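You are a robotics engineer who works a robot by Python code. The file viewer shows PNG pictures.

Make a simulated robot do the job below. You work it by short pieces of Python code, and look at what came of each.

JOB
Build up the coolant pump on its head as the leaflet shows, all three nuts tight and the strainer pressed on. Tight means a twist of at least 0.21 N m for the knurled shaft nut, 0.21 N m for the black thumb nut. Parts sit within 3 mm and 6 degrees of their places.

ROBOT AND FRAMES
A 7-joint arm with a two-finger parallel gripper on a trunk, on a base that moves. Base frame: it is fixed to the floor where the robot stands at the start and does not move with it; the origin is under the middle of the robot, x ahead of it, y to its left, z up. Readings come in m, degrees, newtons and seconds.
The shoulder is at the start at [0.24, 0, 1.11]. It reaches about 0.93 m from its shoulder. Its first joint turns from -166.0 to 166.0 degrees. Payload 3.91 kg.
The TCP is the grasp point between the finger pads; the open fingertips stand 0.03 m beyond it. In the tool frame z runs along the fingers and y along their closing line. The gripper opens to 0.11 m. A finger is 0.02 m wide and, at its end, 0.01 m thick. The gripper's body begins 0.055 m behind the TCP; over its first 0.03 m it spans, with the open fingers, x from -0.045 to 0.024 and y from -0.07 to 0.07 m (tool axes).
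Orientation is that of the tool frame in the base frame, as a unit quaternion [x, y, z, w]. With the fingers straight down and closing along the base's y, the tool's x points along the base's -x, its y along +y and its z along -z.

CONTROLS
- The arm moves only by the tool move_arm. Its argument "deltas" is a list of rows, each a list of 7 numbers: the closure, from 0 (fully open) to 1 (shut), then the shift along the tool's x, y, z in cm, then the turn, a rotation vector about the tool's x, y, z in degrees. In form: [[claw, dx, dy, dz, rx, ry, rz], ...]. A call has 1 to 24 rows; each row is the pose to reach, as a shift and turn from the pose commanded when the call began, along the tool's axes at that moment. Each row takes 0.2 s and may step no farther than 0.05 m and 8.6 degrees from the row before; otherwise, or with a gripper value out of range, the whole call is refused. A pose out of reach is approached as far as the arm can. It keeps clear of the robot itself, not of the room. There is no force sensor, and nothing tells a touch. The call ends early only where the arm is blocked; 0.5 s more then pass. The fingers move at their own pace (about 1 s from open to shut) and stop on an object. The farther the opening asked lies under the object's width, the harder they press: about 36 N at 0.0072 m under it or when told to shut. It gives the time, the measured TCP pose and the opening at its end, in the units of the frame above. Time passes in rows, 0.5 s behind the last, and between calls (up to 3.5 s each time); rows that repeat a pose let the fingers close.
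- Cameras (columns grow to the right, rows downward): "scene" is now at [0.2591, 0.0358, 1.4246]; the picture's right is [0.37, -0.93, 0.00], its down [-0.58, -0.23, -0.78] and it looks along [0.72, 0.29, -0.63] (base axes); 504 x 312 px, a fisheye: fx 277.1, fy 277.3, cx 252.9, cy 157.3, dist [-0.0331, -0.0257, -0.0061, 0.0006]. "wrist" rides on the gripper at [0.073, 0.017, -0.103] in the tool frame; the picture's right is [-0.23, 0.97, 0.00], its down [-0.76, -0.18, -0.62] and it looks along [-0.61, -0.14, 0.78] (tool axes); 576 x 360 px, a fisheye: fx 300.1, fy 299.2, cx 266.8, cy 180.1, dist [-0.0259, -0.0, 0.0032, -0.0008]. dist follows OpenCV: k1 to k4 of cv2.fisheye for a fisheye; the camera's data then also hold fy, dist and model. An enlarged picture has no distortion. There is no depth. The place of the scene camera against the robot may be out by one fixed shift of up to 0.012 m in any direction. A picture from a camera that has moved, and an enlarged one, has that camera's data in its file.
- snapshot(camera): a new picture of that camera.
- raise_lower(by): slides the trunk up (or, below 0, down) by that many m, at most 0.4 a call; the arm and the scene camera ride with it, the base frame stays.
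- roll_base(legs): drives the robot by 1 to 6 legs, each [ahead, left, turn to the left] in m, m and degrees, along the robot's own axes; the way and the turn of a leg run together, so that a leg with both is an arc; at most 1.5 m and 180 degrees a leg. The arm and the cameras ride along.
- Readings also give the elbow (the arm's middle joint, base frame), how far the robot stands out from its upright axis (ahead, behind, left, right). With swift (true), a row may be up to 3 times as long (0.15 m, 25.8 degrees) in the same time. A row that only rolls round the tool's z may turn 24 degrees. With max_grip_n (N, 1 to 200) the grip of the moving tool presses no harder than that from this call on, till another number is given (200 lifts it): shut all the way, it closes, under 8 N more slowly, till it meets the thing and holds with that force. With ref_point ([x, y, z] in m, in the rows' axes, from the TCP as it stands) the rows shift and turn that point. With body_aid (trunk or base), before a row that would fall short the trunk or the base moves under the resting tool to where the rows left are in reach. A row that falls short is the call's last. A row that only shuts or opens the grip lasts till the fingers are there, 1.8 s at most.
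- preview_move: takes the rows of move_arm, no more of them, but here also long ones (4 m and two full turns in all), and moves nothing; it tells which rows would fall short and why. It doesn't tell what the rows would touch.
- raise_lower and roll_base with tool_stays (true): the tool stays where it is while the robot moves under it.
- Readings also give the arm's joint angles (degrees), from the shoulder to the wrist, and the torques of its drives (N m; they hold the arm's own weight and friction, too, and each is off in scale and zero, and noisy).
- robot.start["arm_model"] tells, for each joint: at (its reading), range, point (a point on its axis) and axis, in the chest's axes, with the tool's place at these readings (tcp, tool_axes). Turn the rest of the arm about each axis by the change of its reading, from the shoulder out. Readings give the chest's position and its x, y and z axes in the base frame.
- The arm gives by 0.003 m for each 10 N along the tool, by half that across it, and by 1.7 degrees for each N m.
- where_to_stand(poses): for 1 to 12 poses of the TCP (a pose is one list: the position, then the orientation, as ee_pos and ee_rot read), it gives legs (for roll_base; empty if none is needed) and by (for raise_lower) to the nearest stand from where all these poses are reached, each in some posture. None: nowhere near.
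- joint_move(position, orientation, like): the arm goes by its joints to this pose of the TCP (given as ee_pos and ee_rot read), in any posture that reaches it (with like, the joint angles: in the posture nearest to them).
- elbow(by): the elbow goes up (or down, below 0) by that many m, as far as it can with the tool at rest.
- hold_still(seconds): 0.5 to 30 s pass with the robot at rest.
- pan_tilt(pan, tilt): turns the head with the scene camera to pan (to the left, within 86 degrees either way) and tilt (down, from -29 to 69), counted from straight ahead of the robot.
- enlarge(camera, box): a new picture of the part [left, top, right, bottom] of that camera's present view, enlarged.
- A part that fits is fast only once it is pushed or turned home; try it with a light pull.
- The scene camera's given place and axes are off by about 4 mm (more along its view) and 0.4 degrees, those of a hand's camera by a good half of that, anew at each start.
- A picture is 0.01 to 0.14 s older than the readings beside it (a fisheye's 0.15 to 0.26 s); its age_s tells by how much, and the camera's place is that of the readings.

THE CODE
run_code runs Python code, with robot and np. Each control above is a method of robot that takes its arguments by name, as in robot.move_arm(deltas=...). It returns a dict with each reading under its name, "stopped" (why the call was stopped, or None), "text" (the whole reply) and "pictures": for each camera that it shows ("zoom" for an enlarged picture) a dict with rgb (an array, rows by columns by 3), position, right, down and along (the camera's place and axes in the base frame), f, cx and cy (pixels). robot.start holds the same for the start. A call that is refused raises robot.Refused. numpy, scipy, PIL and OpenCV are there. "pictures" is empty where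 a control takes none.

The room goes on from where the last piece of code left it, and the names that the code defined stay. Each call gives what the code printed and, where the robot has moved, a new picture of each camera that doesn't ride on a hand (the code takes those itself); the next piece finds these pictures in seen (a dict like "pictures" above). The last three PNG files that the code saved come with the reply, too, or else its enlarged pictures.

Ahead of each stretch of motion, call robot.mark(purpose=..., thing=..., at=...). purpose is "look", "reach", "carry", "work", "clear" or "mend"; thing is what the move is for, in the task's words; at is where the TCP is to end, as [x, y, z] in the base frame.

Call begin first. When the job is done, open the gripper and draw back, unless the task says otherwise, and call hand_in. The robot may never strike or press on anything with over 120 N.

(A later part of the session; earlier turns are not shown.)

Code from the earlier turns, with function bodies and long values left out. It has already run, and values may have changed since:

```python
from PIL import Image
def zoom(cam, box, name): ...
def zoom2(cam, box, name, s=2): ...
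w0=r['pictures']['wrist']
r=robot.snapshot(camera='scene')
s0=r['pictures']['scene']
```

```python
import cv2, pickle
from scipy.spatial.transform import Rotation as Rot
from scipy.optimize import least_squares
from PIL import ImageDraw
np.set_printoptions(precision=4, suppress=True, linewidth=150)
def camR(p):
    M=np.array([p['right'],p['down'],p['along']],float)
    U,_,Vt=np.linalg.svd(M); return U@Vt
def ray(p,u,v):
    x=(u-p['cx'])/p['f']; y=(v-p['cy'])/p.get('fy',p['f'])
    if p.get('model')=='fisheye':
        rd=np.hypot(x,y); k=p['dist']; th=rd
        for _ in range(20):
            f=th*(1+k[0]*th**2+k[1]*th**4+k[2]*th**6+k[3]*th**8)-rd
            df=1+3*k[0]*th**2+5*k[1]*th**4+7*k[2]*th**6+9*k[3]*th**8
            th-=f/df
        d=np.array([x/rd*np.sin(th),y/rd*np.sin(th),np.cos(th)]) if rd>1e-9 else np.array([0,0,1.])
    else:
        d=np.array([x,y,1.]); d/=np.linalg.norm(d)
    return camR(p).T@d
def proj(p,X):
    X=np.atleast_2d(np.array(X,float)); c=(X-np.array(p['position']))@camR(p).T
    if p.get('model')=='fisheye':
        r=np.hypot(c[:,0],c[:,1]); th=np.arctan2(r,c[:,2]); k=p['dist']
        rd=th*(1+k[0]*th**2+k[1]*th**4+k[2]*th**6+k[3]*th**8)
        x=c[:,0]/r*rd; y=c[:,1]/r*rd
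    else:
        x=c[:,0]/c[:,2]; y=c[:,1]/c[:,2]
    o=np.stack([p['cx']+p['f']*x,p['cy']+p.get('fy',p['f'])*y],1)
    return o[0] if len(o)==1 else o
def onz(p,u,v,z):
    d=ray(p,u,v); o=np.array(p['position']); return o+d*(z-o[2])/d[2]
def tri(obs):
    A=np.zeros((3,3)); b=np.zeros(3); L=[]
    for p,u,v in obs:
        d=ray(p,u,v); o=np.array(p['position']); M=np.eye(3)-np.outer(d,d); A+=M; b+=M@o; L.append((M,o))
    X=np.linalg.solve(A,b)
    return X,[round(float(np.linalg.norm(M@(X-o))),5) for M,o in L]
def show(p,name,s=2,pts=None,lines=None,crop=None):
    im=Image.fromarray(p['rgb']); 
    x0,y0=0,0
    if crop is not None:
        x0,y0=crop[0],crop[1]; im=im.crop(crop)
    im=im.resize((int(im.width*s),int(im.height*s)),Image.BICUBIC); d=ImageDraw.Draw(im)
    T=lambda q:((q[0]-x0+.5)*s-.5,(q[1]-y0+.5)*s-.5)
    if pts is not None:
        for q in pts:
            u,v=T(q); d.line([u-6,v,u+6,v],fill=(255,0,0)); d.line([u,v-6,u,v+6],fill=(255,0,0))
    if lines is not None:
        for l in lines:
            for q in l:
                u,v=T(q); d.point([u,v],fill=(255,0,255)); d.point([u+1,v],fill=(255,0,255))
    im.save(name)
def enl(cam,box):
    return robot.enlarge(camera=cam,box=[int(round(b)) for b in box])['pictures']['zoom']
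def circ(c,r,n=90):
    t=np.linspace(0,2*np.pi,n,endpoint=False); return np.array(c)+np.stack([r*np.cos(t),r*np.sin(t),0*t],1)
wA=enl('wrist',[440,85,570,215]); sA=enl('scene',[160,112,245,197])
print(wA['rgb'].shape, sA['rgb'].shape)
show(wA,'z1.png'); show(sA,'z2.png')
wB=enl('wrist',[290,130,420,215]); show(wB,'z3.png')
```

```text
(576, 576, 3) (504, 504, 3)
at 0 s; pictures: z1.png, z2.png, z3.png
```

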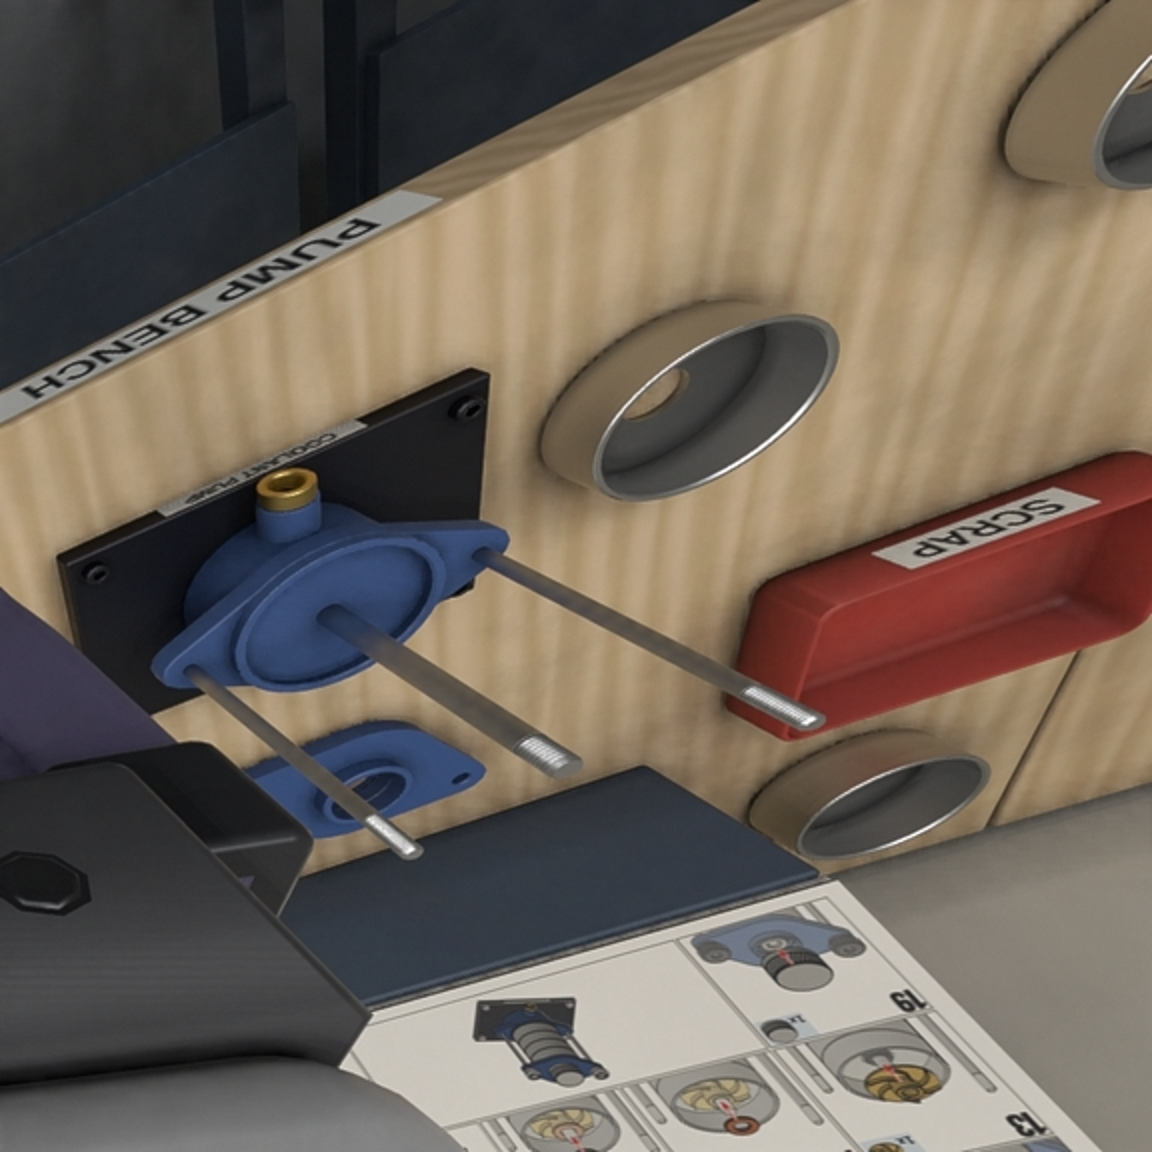

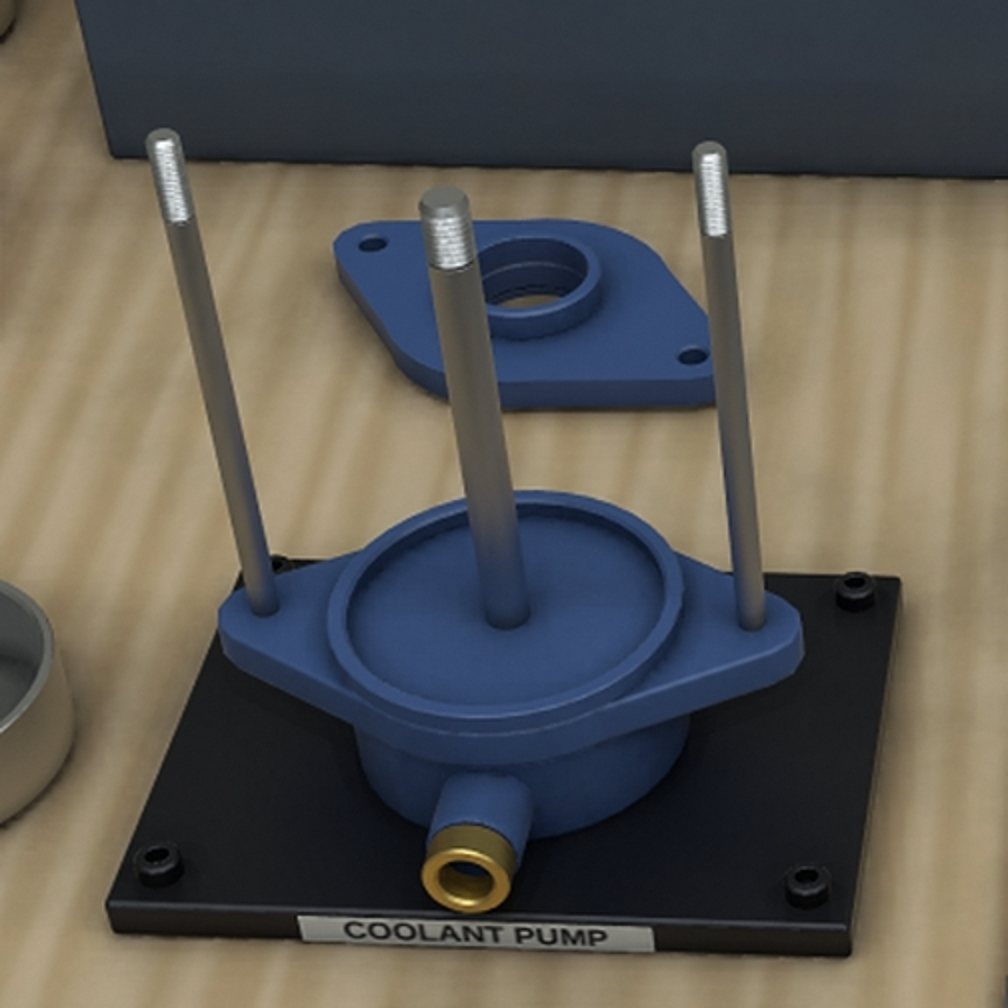

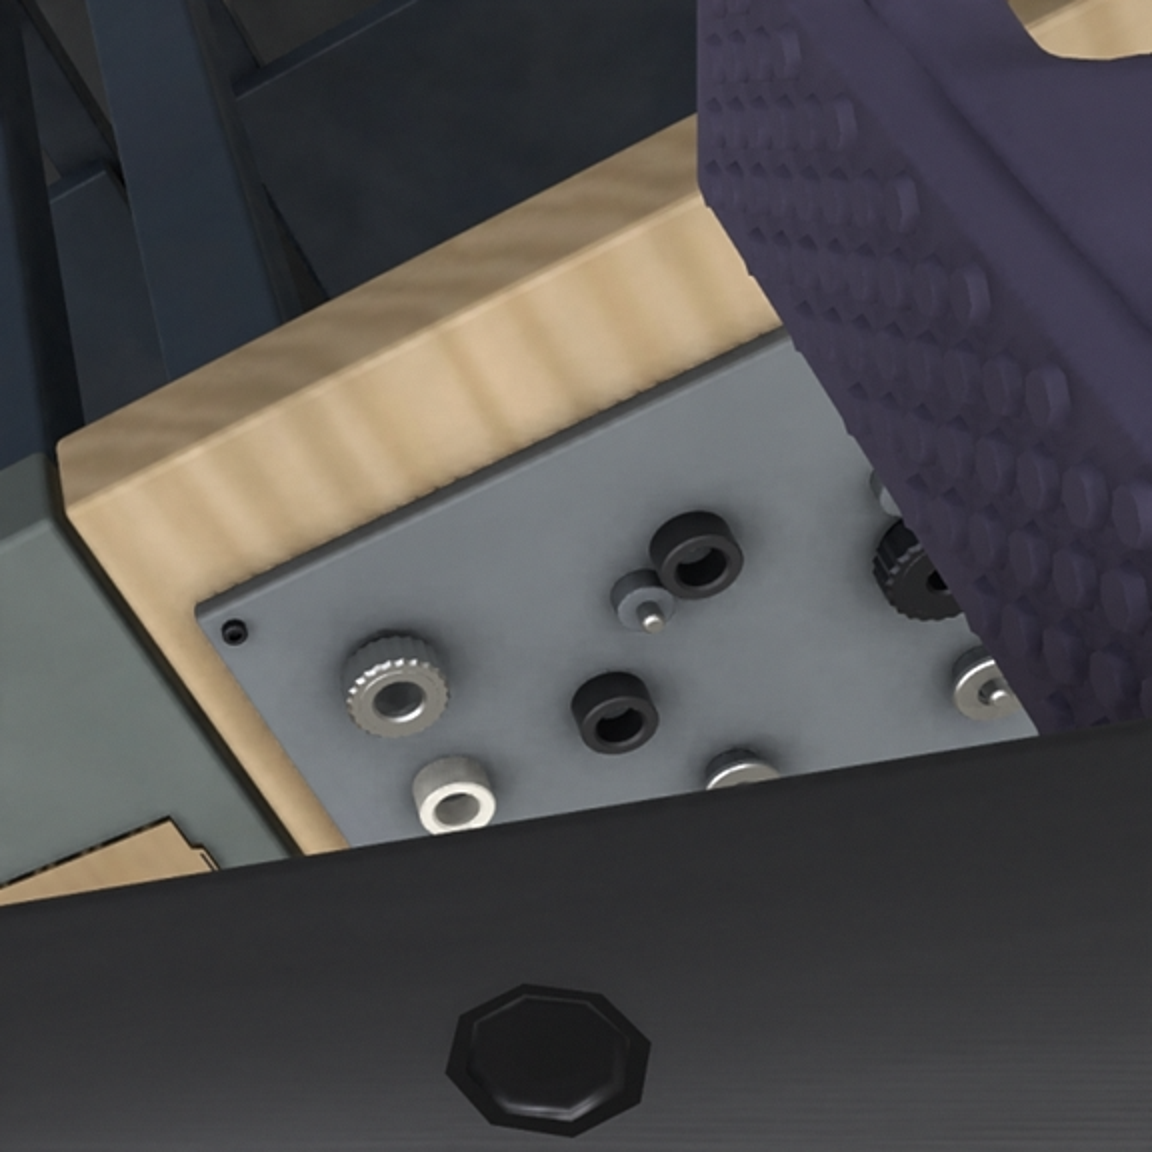

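```python
def P(p,u,v,s=2): return (p,(u+.5)/s-.5,(v+.5)/s-.5)
sB=enl('scene',[272,158,342,212])
pts={
'shaft top':[P(sA,443,200),P(wA,566,765)],
'rodL top':[P(sA,162,138),P(wA,815,720)],
'rodR top':[P(sA,709,151),P(wA,415,852)],
'shaft bot':[P(sA,508,615),P(wA,331,617)],
'rodL bot':[P(sA,265,608),P(wA,483,557)],
'rodR bot':[P(sA,751,622),P(wA,192,675)],
'plate FL':[P(sA,109,903),P(wA,489,376)],
'plate FR':[P(sA,851,925),P(wA,64,562)],
'screwFL':[P(sA,157,856),P(wA,468,409)],
'screwFR':[P(sA,808,879),P(wA,96,573)],
'brass':[P(sA,466,880),P(wA,288,486)],
'knurl':[P(sB,826,594),P(wB,398,699)],
'white':[P(sB,794,441),P(wB,457,806)],
'blk1':[P(sB,562,452),P(wB,618,721)],
'blk2':[P(sB,404,579),P(wB,701,566)],
'mat screw':[P(sB,995,771),P(wB,235,634)],
}
for k,o in pts.items(): print(k,*tri(o))
```

```text
shaft top [0.7604 0.399  1.035 ] [0.00324, 0.00324]
rodL top [0.7412 0.4593 1.0487] [0.00327, 0.00327]
rodR top [0.7777 0.338  1.0529] [0.00279, 0.00279]
shaft bot [0.7623 0.3999 0.9113] [0.00088, 0.00088]
rodL bot [0.7441 0.4613 0.9086] [0.00084, 0.00084]
rodR bot [0.783  0.3411 0.9121] [0.00023, 0.00023]
plate FL [0.6716 0.4669 0.8669] [0.00118, 0.00118]
plate FR [0.7221 0.2853 0.8799] [0.00186, 0.00186]
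screwFL [0.6852 0.4609 0.8716] [0.00226, 0.00226]
screwFR [0.7309 0.3012 0.8819] [0.00151, 0.00151]
brass [0.6983 0.3779 0.8845] [0.00047, 0.00047]
knurl [0.78   0.0292 0.9216] [0.00027, 0.00027]
white [0.8197 0.0413 0.9202] [0.00026, 0.00026]
blk1 [0.8108 0.0832 0.9096] [0.0006, 0.0006]
blk2 [0.7724 0.1047 0.9027] [0.00043, 0.00043]
mat screw [ 0.763  -0.006   0.9069] [0.00121, 0.00121]
at 0 s; pictures: 022_zoom.png
```

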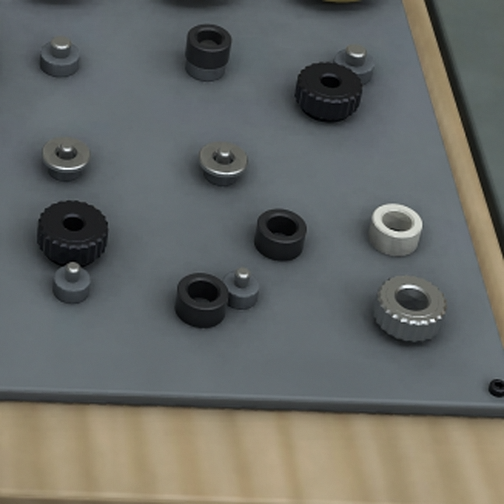

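```python
zt=0.86
def S3(u,v,z): return onz(s0,(u+.5)/3-.5,(v+.5)/3-.5,z)
e1=S3(232,612,zt); e2=S3(1048,660,zt); print(e1,e2)
d=(e1-e2); d/=np.linalg.norm(d); n=np.array([d[1],-d[0],0]); print('heading',np.degrees(np.arctan2(n[1],n[0])), 'edge dist',e1@n)
L={'cupA':(310,537,zt+.028),'cupB':(452,506,zt+.028),'cupC':(452,326,zt+.028),'cupD':(917,362,zt+.028),'cover':(608,403,zt+.02),'imp1':(778,416,zt+.03),'imp4':(960,422,zt+.03),'knurl':(990,576,zt+.018),'strainer':(783,459,zt+.035),
'shaft':(601,490,0.911),'leafBL':(505,368,zt),'leafBR':(822,373,zt),'back':(958,312,zt),'backL':(420,312,zt),'tray':(350,415,zt+.03),'tray2':(470,366,zt+.03)}
for k,v in L.items():
    X=S3(*v); print(k,X,'depth %.3f lat %.3f'%(X@n,X@d))
# keep high-resolution views from the start stand for later triangulation
S0={}
for name,box in {'pump':[160,112,245,197],'matA':[243,128,305,190],'matB':[280,128,342,190],'matC':[243,150,305,212],'matD':[285,152,347,214],'cupAB':[85,140,170,210],'cupC':[120,85,180,145],'cupD':[275,95,335,155],'leaf':[155,15,285,130]}.items():
    S0[name]=enl('scene',box)
show(S0['leaf'],'z1.png')
```

```text
[0.4877 0.7216 0.86  ] [ 0.7576 -0.0404  0.86  ]
heading 19.504207416210583 edge dist 0.7006316706954853
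cupA [0.6003 0.6813 0.888 ] depth 0.793 lat 0.442
cupB [0.7068 0.5575 0.888 ] depth 0.852 lat 0.290
cupC [1.0212 0.817  0.888 ] depth 1.235 lat 0.429
cupD [1.1556 0.1827 0.888 ] depth 1.150 lat -0.214
cover [0.9397 0.503  0.88  ] depth 1.054 lat 0.160
imp1 [0.9748 0.3016 0.89  ] depth 1.020 lat -0.041
imp4 [1.0433 0.1061 0.89  ] depth 1.019 lat -0.248
knurl [0.825  0.0313 0.878 ] depth 0.788 lat -0.246
strainer [0.8976 0.2666 0.895 ] depth 0.935 lat -0.048
shaft [0.7669 0.4063 0.911 ] depth 0.859 lat 0.127
leafBL [0.988  0.6986 0.86  ] depth 1.165 lat 0.329
leafBR [1.1261 0.2986 0.86  ] depth 1.161 lat -0.095
back [1.3715 0.1648 0.86  ] depth 1.348 lat -0.303
backL [1.0827 0.9466 0.86  ] depth 1.337 lat 0.531
tray [0.7888 0.8008 0.89  ] depth 1.011 lat 0.491
tray2 [0.9375 0.7136 0.89  ] depth 1.122 lat 0.360
at 0 s; pictures: z1.png
```

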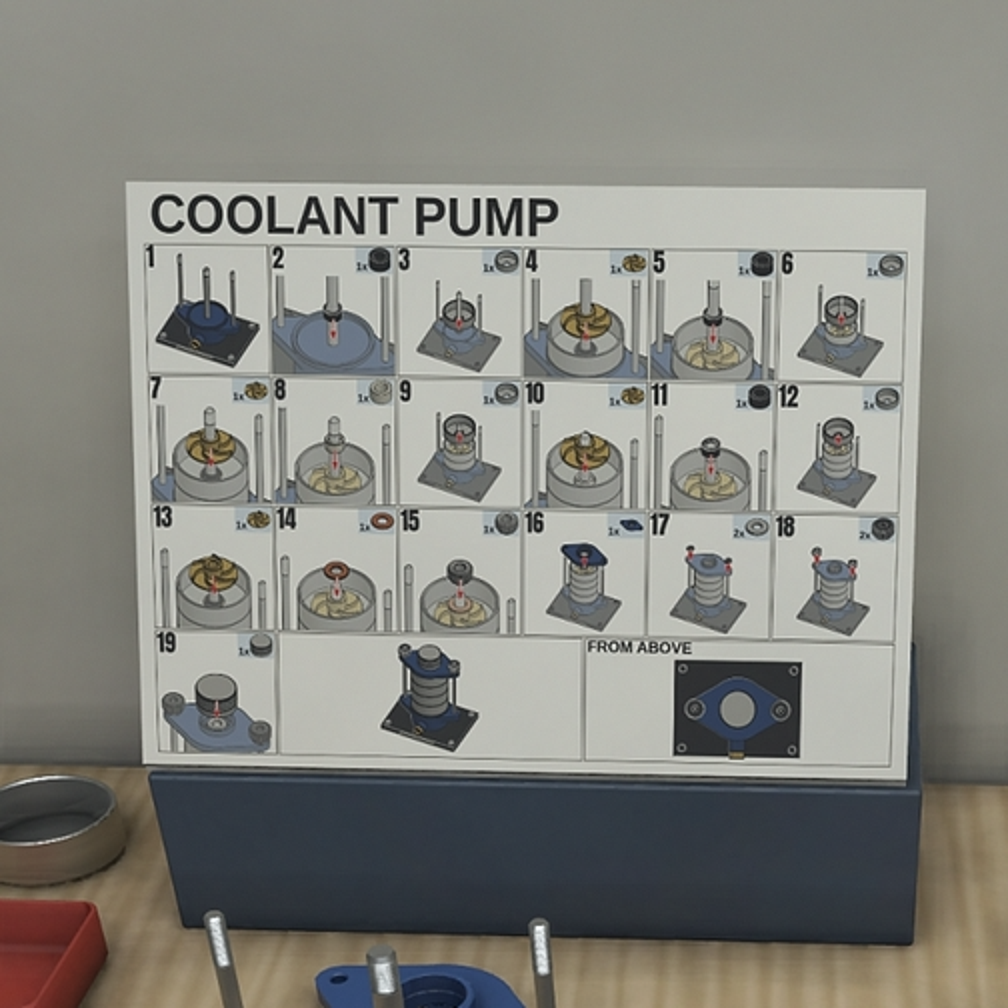

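```python
g1=enl('scene',[335,95,495,230]); show(g1,'z1.png')
g2=enl('wrist',[70,75,500,260]); show(g2,'z2.png')
g3=enl('wrist',[350,75,470,195]); show(g3,'z3.png')
r=robot.preview_move(deltas=[[0,0,0,0,0,0,90],[0,0,0,0,0,0,179]])
print(r)
```

```text
{'stopped': None, 'text': 'every row is in reach', 'every row is in reach': '', 'pictures': {}}
at 0 s; pictures: scene, z1.png, z2.png, z3.png
```

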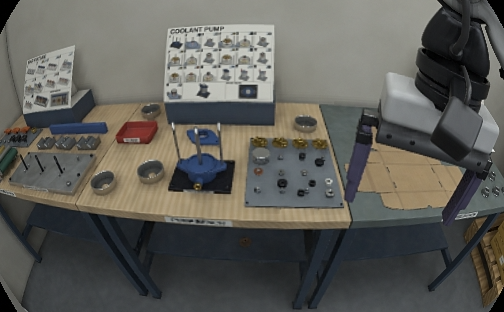

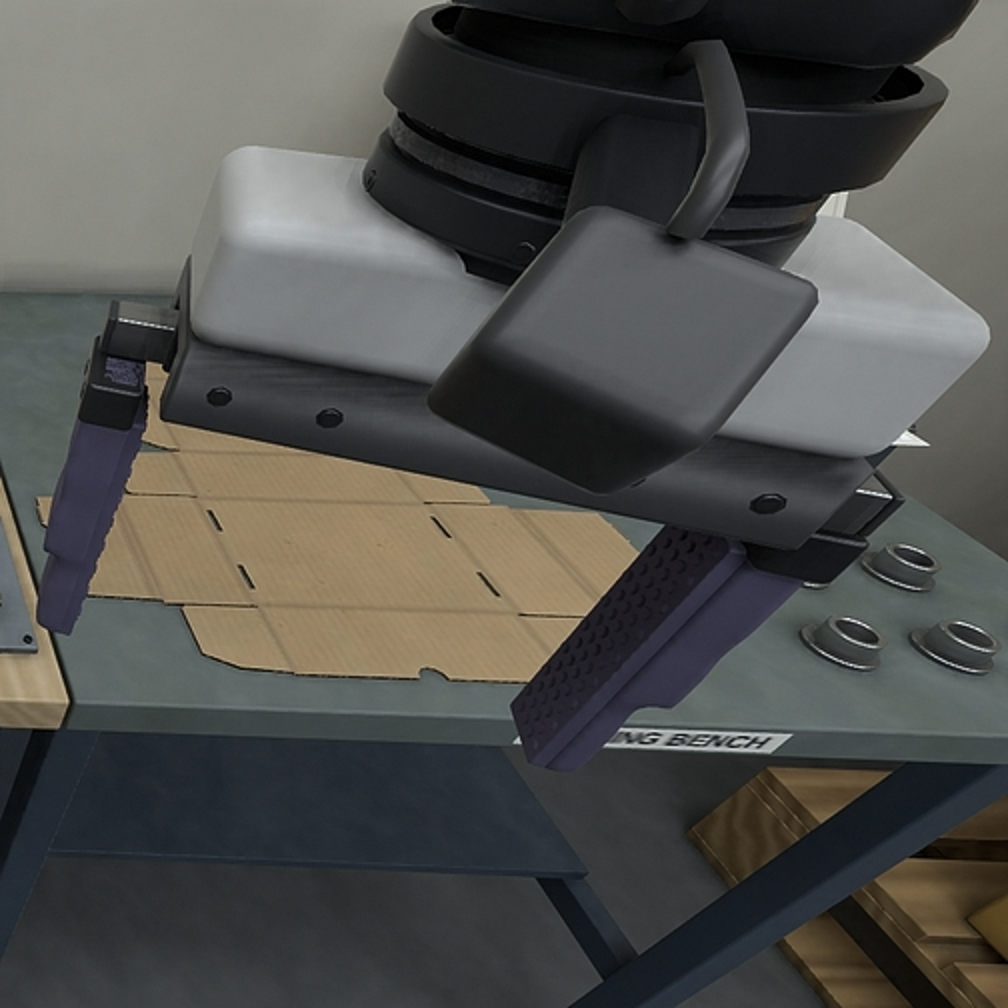

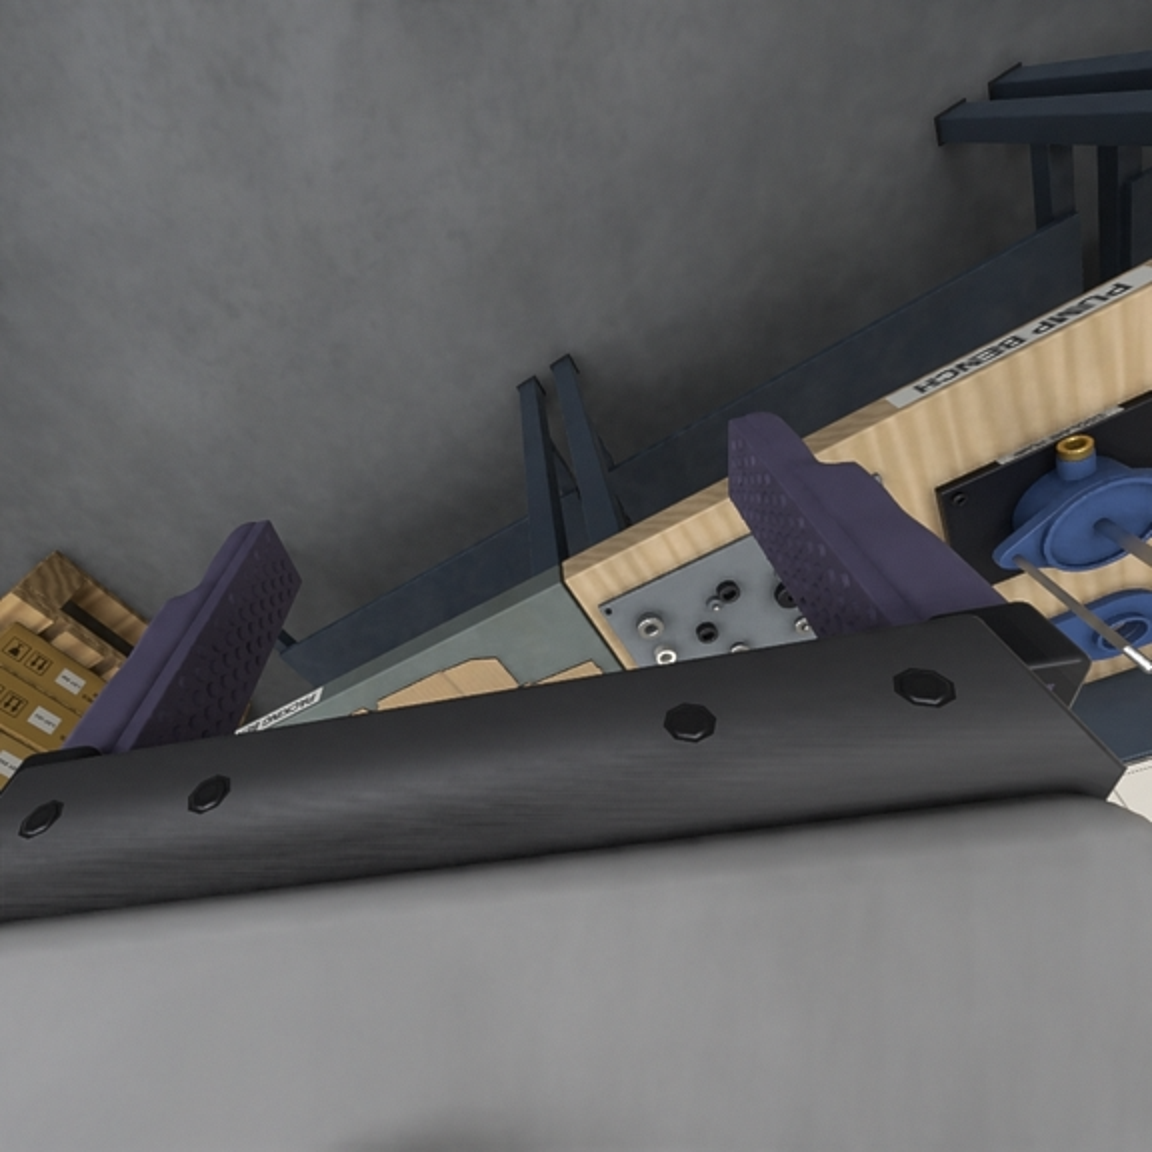

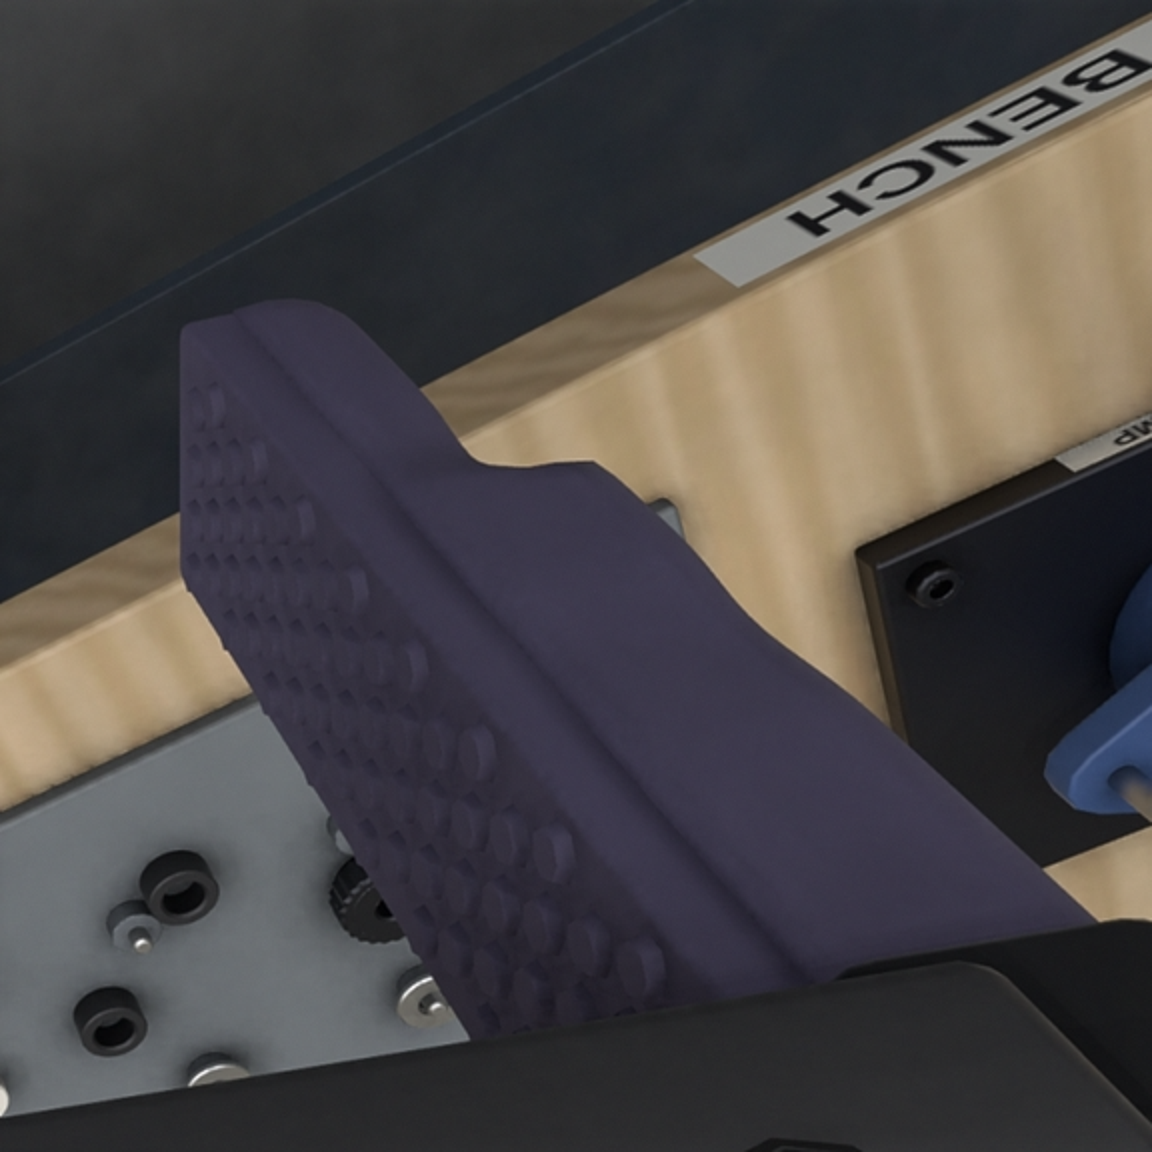

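```python
st=robot.start
R0=Rot.from_quat(st['ee_rot']).as_matrix(); p0=np.array(st['ee_pos'])
def toolcam(p,pe,Re):
    q=dict(p); q['position']=Re.T@(np.array(p['position'])-pe)
    for k in('right','down','along'): q[k]=Re.T@np.array(p[k])
    return q
def onplane(p,u,v,ax,val):
    d=ray(p,u,v); o=np.array(p['position']); return o+d*(val-o[ax])/d[ax]
tg=toolcam(g2,p0,R0); tg['position']=np.array([0.073,0.017,-0.103])
print(camR(tg))
for nm,(u,v,y) in {'LA':(269,520,-.055),'LB':(302,581,-.055),'RA':(728,420,.055),'RB':(728,497,.055),'Lroot':(127,750,-.055),'Rroot':(885,625,.055)}.items():
    print(nm,onplane(*P(tg,u,v),1,y))
for u,v in [(100,756),(550,680),(975,615)]:
    print('body edge',onplane(*P(tg,u,v),2,-0.055),onplane(*P(tg,u,v),0,0.024))
for u,v in [(775,418),(820,460),(858,464),(905,512),(995,600)]:
    print('outer',onplane(*P(tg,u,v),0,0.01))
AM=st['arm_model']
def fk(q,full=False):
    T=np.eye(4); pts=[]
    for i in range(7):
        a=np.array(AM['axis'][i]); a=a/np.linalg.norm(a); c=np.array(AM['point'][i])
        pts.append((T@np.r_[c,1])[:3])
        Ri=Rot.from_rotvec(a*np.radians(q[i]-AM['at'][i])).as_matrix(); Ti=np.eye(4); Ti[:3,:3]=Ri; Ti[:3,3]=c-Ri@c; T=T@Ti
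    p=(T@np.r_[AM['tcp'],1])[:3]; R=T[:3,:3]@np.array(AM['tool_axes']).T
    return (p,R,np.array(pts)) if full else (p,R)
print(fk([0,0,0,0,0,0,0],True))
```

```text
[[-0.2249  0.9744  0.0001]
 [-0.7622 -0.1758 -0.623 ]
 [-0.607  -0.1402  0.7822]]
LA [ 0.0136 -0.055   0.0272]
LB [-0.0053 -0.055   0.0274]
RA [0.013  0.055  0.0292]
RB [-0.0063  0.055   0.029 ]
Lroot [ 0.0142 -0.055  -0.0439]
Rroot [ 0.0121  0.055  -0.0414]
body edge [ 0.025  -0.0454 -0.055 ] [ 0.024  -0.0468 -0.054 ]
body edge [ 0.0255  0.0116 -0.055 ] [ 0.024   0.0115 -0.0535]
body edge [ 0.0249  0.0553 -0.055 ] [ 0.024   0.056  -0.0541]
outer [0.01   0.0661 0.0316]
outer [0.01   0.0668 0.0088]
outer [0.01   0.0719 0.0044]
outer [ 0.01    0.0713 -0.0139]
outer [ 0.01    0.0709 -0.0379]
(array([ 0.0999, -0.0001, -0.925 ]), array([[-1.    , -0.0002,  0.0001],
       [-0.0002,  1.    ,  0.    ],
       [-0.0001,  0.    , -1.    ]]), array([[ 0.1   ,  0.    ,  0.1   ],
       [ 0.1   ,  0.    ,  0.    ],
       [ 0.1   , -0.    , -0.108 ],
       [ 0.1353, -0.    , -0.36  ],
       [ 0.1   , -0.    , -0.4752],
       [ 0.0999, -0.    , -0.72  ],
       [ 0.0999, -0.0001, -0.79  ]]))
at 0 s; pictures: none, as the robot has not moved
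```

```python
th=np.radians(19.3)
nD=np.array([np.cos(th),np.sin(th),0]); nL=np.array([-np.sin(th),np.cos(th),0]); nZ=np.array([0,0,1.])
tgt=0.28*nD+0.19*nL
h=th/2; c=Rot.from_rotvec([0,0,-h]).apply(tgt)/(np.sin(h)/h)
print(tgt,c)
robot.mark(purpose='reach',thing='black spacer',at=list(tgt+0.48*nD-0.04*nL+1.242*nZ))
r=robot.roll_base(legs=[[float(c[0]),float(c[1]),19.3]])
print(r['text'])
r=robot.pan_tilt(pan=-8,tilt=50)
print(r['text'])
```

```text
[0.2015 0.2719 0.    ] [0.2453 0.2354 0.    ]
clock: 2.6
ee_pos: [0.664, 0.3958, 1.2409]
ee_rot: [-0.17, 0.985, 0.0, 0.0]
opening: 0.1099
joint angles: [79.3, 111.7, -39.0, 121.2, -40.3, 115.2, -115.8]
joint torques: [0.04, 10.31, 6.42, -5.03, -0.19, -0.12, 0.1]
elbow: [0.6033, 0.0884, 1.2691]
trunk travel left (down, up): [-0.625, 0.057]
robot x, y, heading: [0.1977, 0.277, 19.4]
stands out: [0.527, 0.34, 0.34, 0.384]
chest position: [0.3305, 0.3221, 1.1107]
chest axes: [[0.9428, 0.3332, 0.0005], [-0.3332, 0.9428, 0.0007], [-0.0003, -0.0008, 1.0]]
head pan, tilt: [21.9, 38.9]
clock: 3.9
ee_pos: [0.6646, 0.3973, 1.2417]
ee_rot: [-0.17, 0.985, 0.0, 0.0]
opening: 0.1099
joint angles: [79.2, 111.7, -39.0, 121.2, -40.3, 115.2, -115.8]
joint torques: [0.03, 10.77, 5.81, -5.38, -0.1, -0.05, 0.16]
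elbow: [0.6078, 0.0894, 1.2691]
trunk travel left (down, up): [-0.625, 0.057]
robot x, y, heading: [0.198, 0.2775, 19.4]
stands out: [0.528, 0.34, 0.34, 0.383]
chest position: [0.331, 0.3226, 1.1103]
chest axes: [[0.9427, 0.3335, 0.0], [-0.3335, 0.9427, 0.0], [0.0, 0.0, 1.0]]
head pan, tilt: [-8.0, 50.1]
at 4 s; pictures: scene
```

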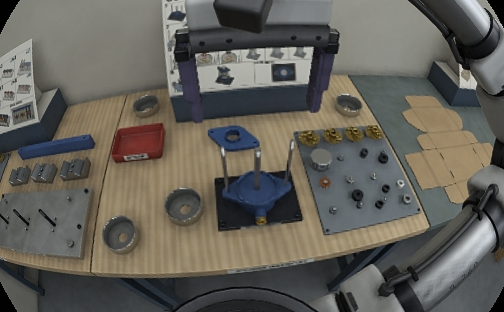

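```python
st1=r
s1=seen['scene']; print({k:v for k,v in s1.items() if k!='rgb'})
S1={}
for name,box in {'pump':[205,130,305,230],'cover':[200,105,270,175],'matA':[292,118,352,178],'matB':[340,118,400,178],'matC':[305,165,375,235],'matD':[355,160,425,230],'cupA':[90,205,150,265],'cupB':[155,175,215,235],'cupC':[118,78,174,134],'cupD':[320,78,376,134]}.items():
    S1[name]=enl('scene',box)
w1=robot.snapshot(camera='wrist')['pictures']['wrist']; print({k:v for k,v in w1.items() if k!='rgb'})
show(w1,'w.png'); show(S1['pump'],'z1.png'); show(S1['matD'],'z2.png')
```

```text
{'position': array([0.4428, 0.3499, 1.4069]), 'right': array([ 0.1991, -0.98  ,  0.    ]), 'down': array([-0.7513, -0.1526, -0.6421]), 'along': array([ 0.6292,  0.1278, -0.7666]), 'f': 277.1, 'cx': 252.9, 'cy': 157.3, 'fy': 277.3, 'dist': array([-0.0331, -0.0257, -0.0061,  0.0006]), 'model': 'fisheye', 'age_s': 0.241}
{'position': array([0.5898, 0.3894, 1.3435]), 'right': array([-0.1116,  0.9937, -0.0001]), 'down': array([0.7759, 0.0873, 0.6248]), 'along': array([ 0.6209,  0.0697, -0.7808]), 'f': 300.1, 'cx': 266.8, 'cy': 180.1, 'fy': 299.2, 'dist': array([-0.0259, -0.    ,  0.0032, -0.0008]), 'model': 'fisheye', 'age_s': 0.204}
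at 4 s; pictures: w.png, z1.png, z2.png
```

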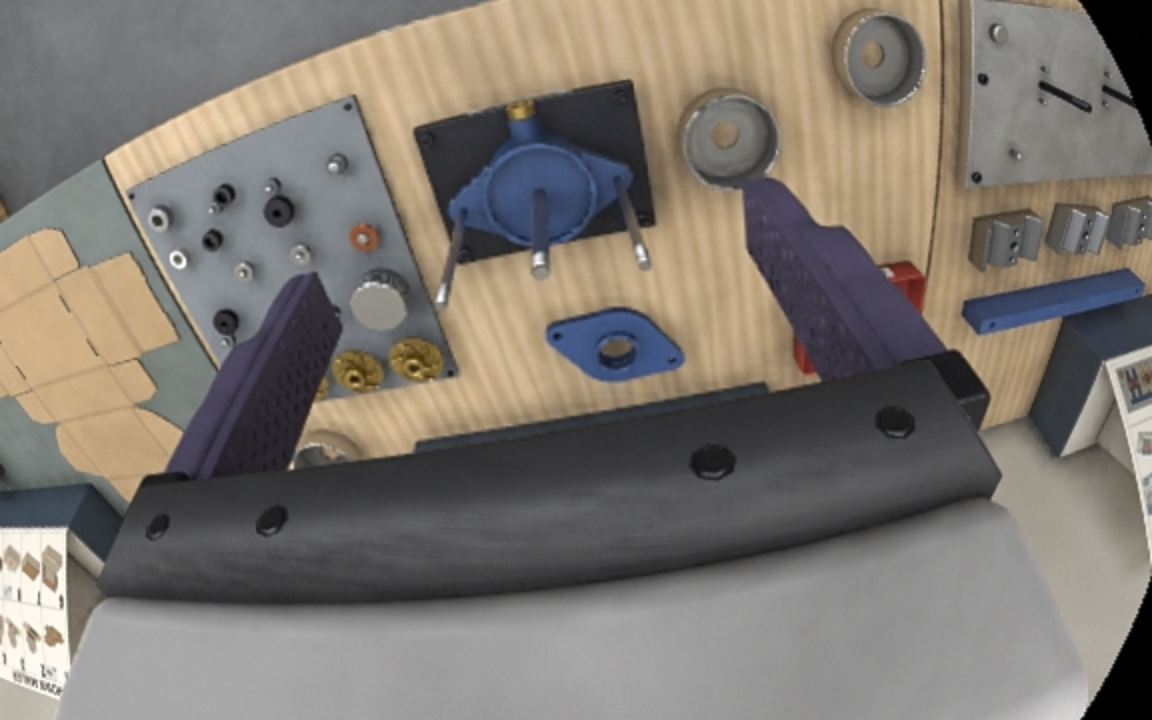

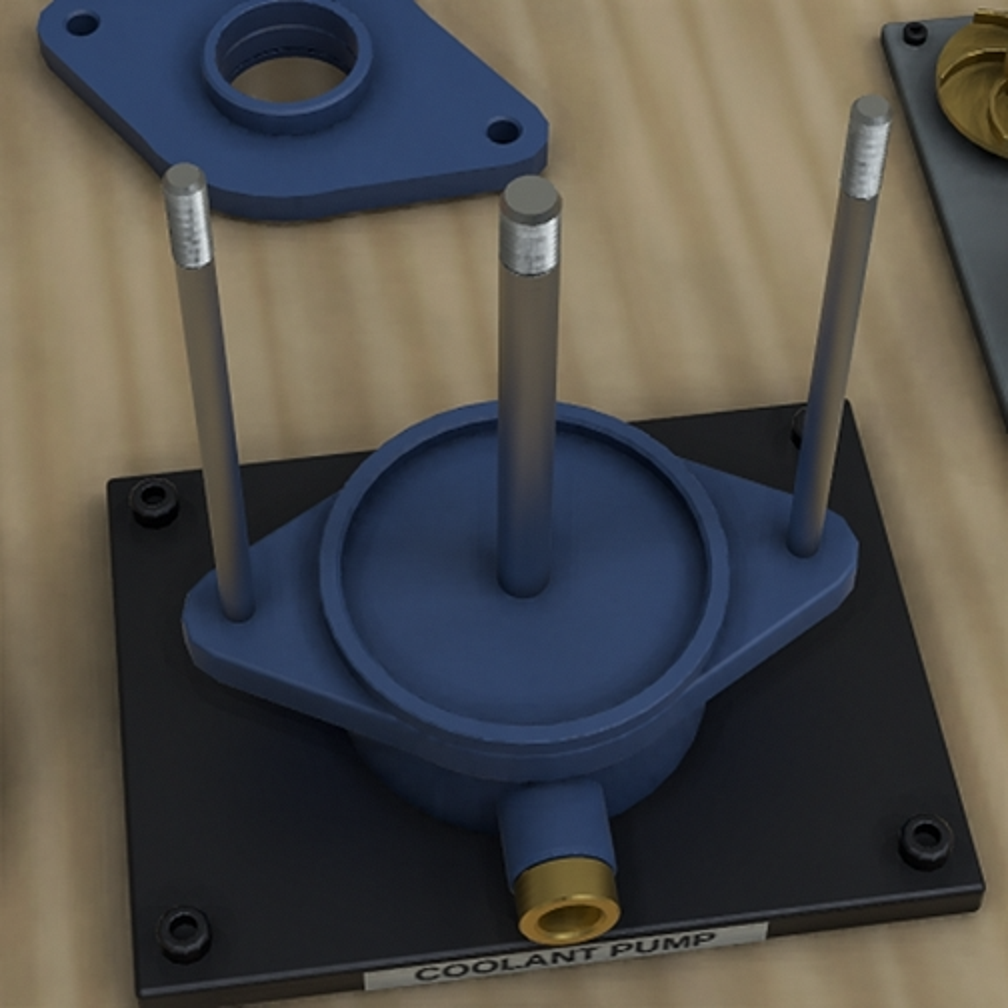

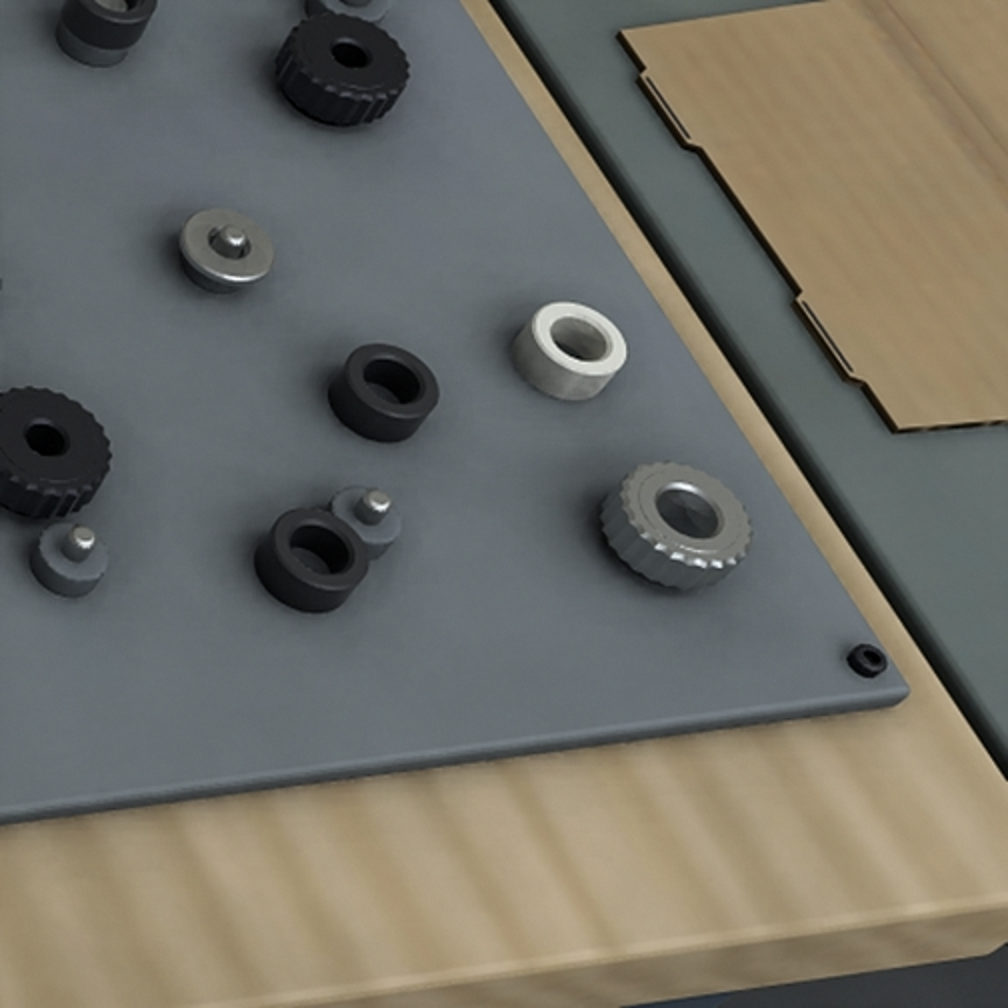

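```python
W1={}
for name,box in {'pump':[205,32,335,162],'matD':[55,70,155,170],'matA':[140,100,240,200],'cover':[260,130,356,226],'cupB':[320,22,416,118],'cupA':[392,0,488,96]}.items():
    W1[name]=enl('wrist',box)
show(W1['pump'],'z1.png'); show(W1['matD'],'z2.png'); show(W1['matA'],'z3.png')
```

```text
at 4 s; pictures: z1.png, z2.png, z3.png
```

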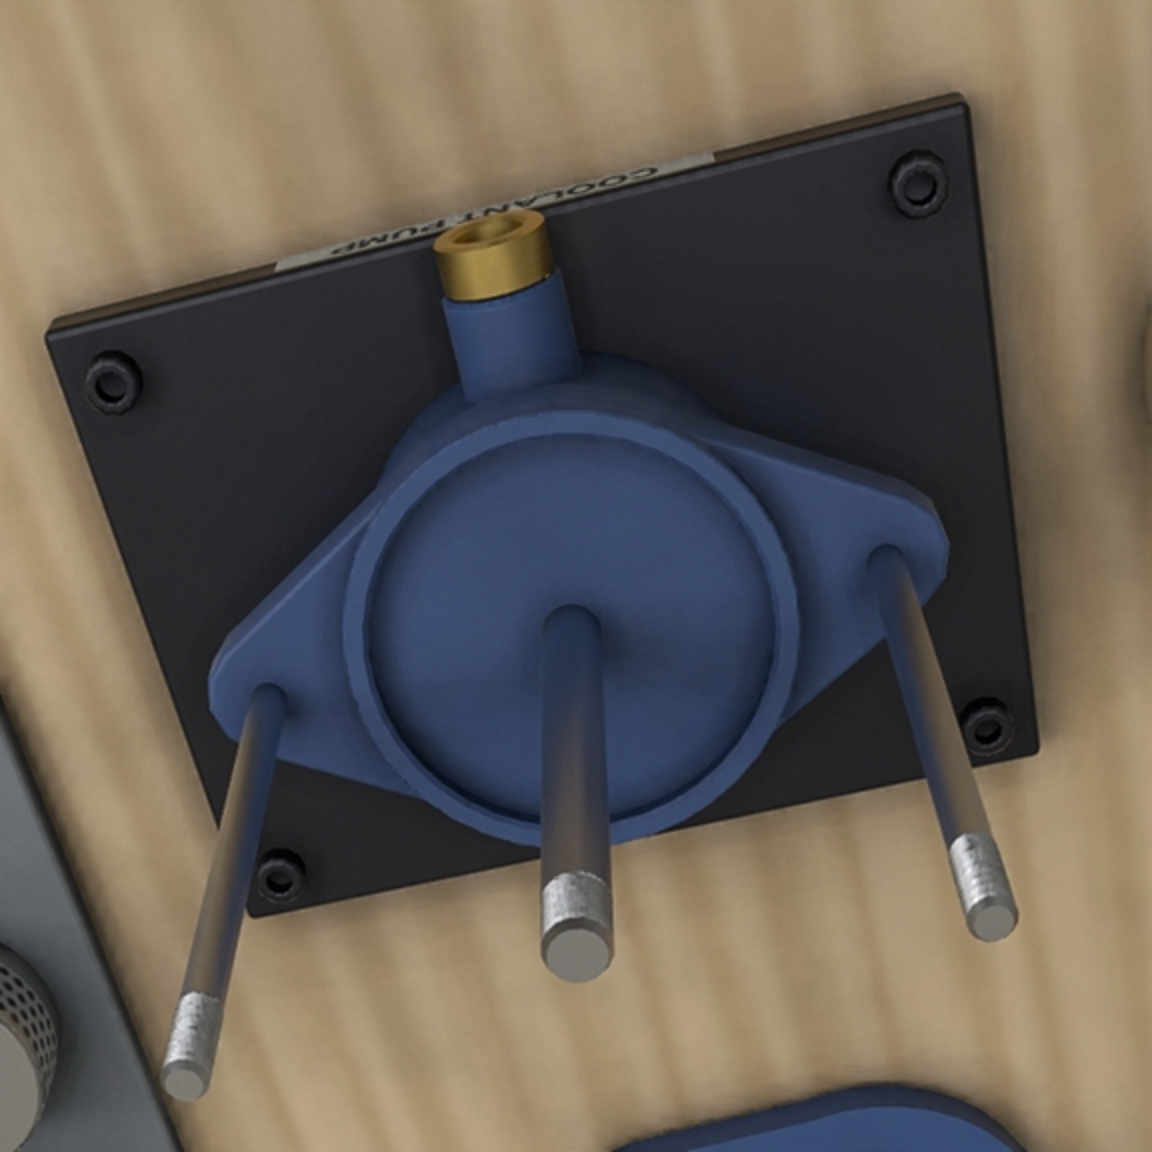

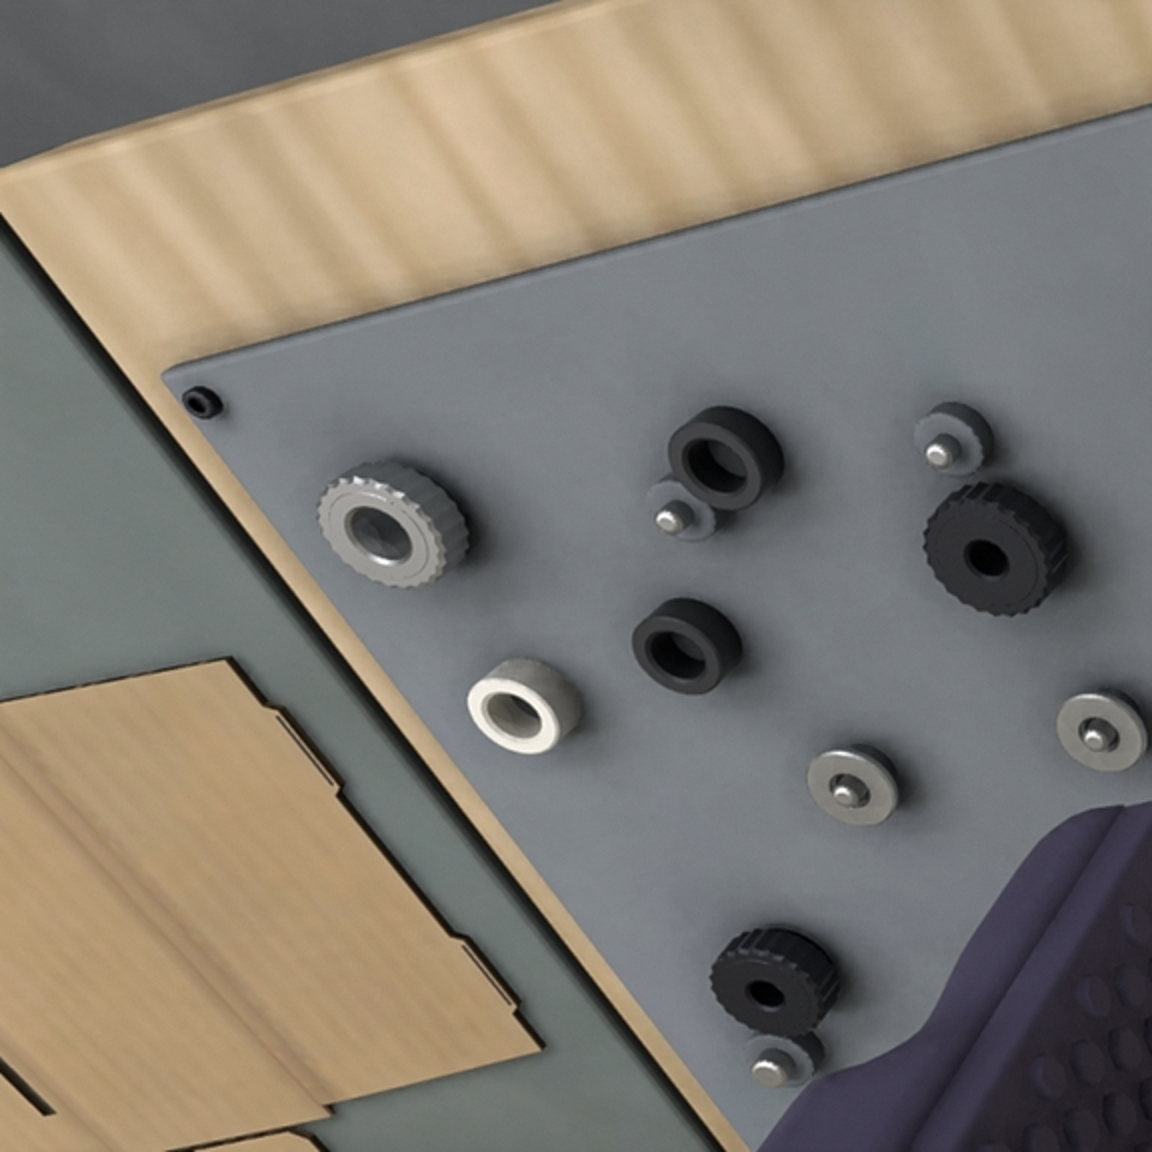

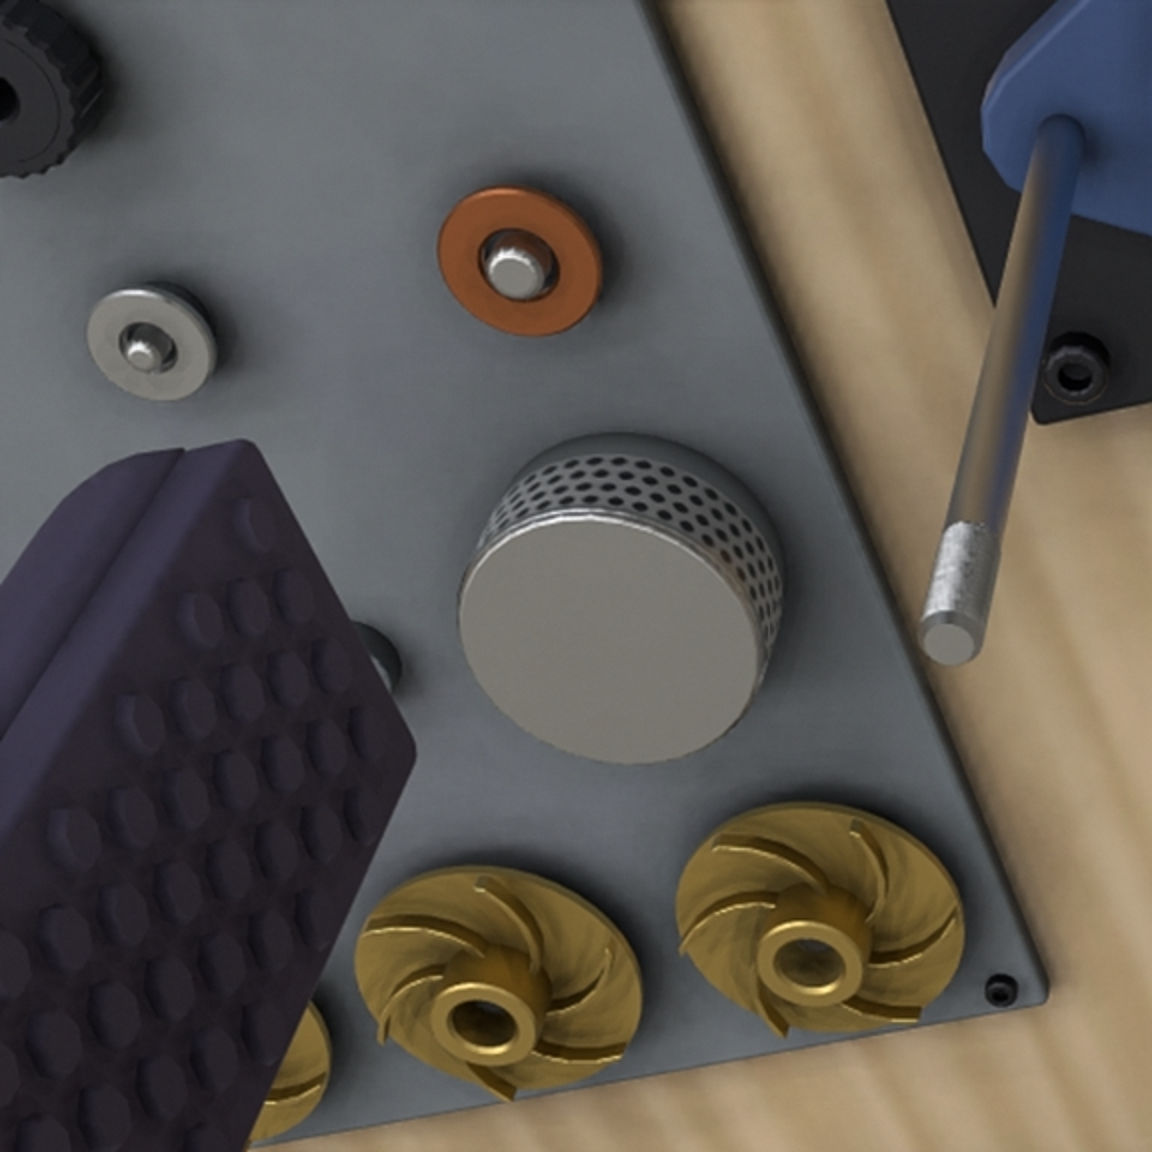

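```python
show(S1['matA'],'z1.png'); show(S1['matB'],'z2.png'); show(S1['matC'],'z3.png')
```

```text
at 4 s; pictures: z1.png, z2.png, z3.png
```

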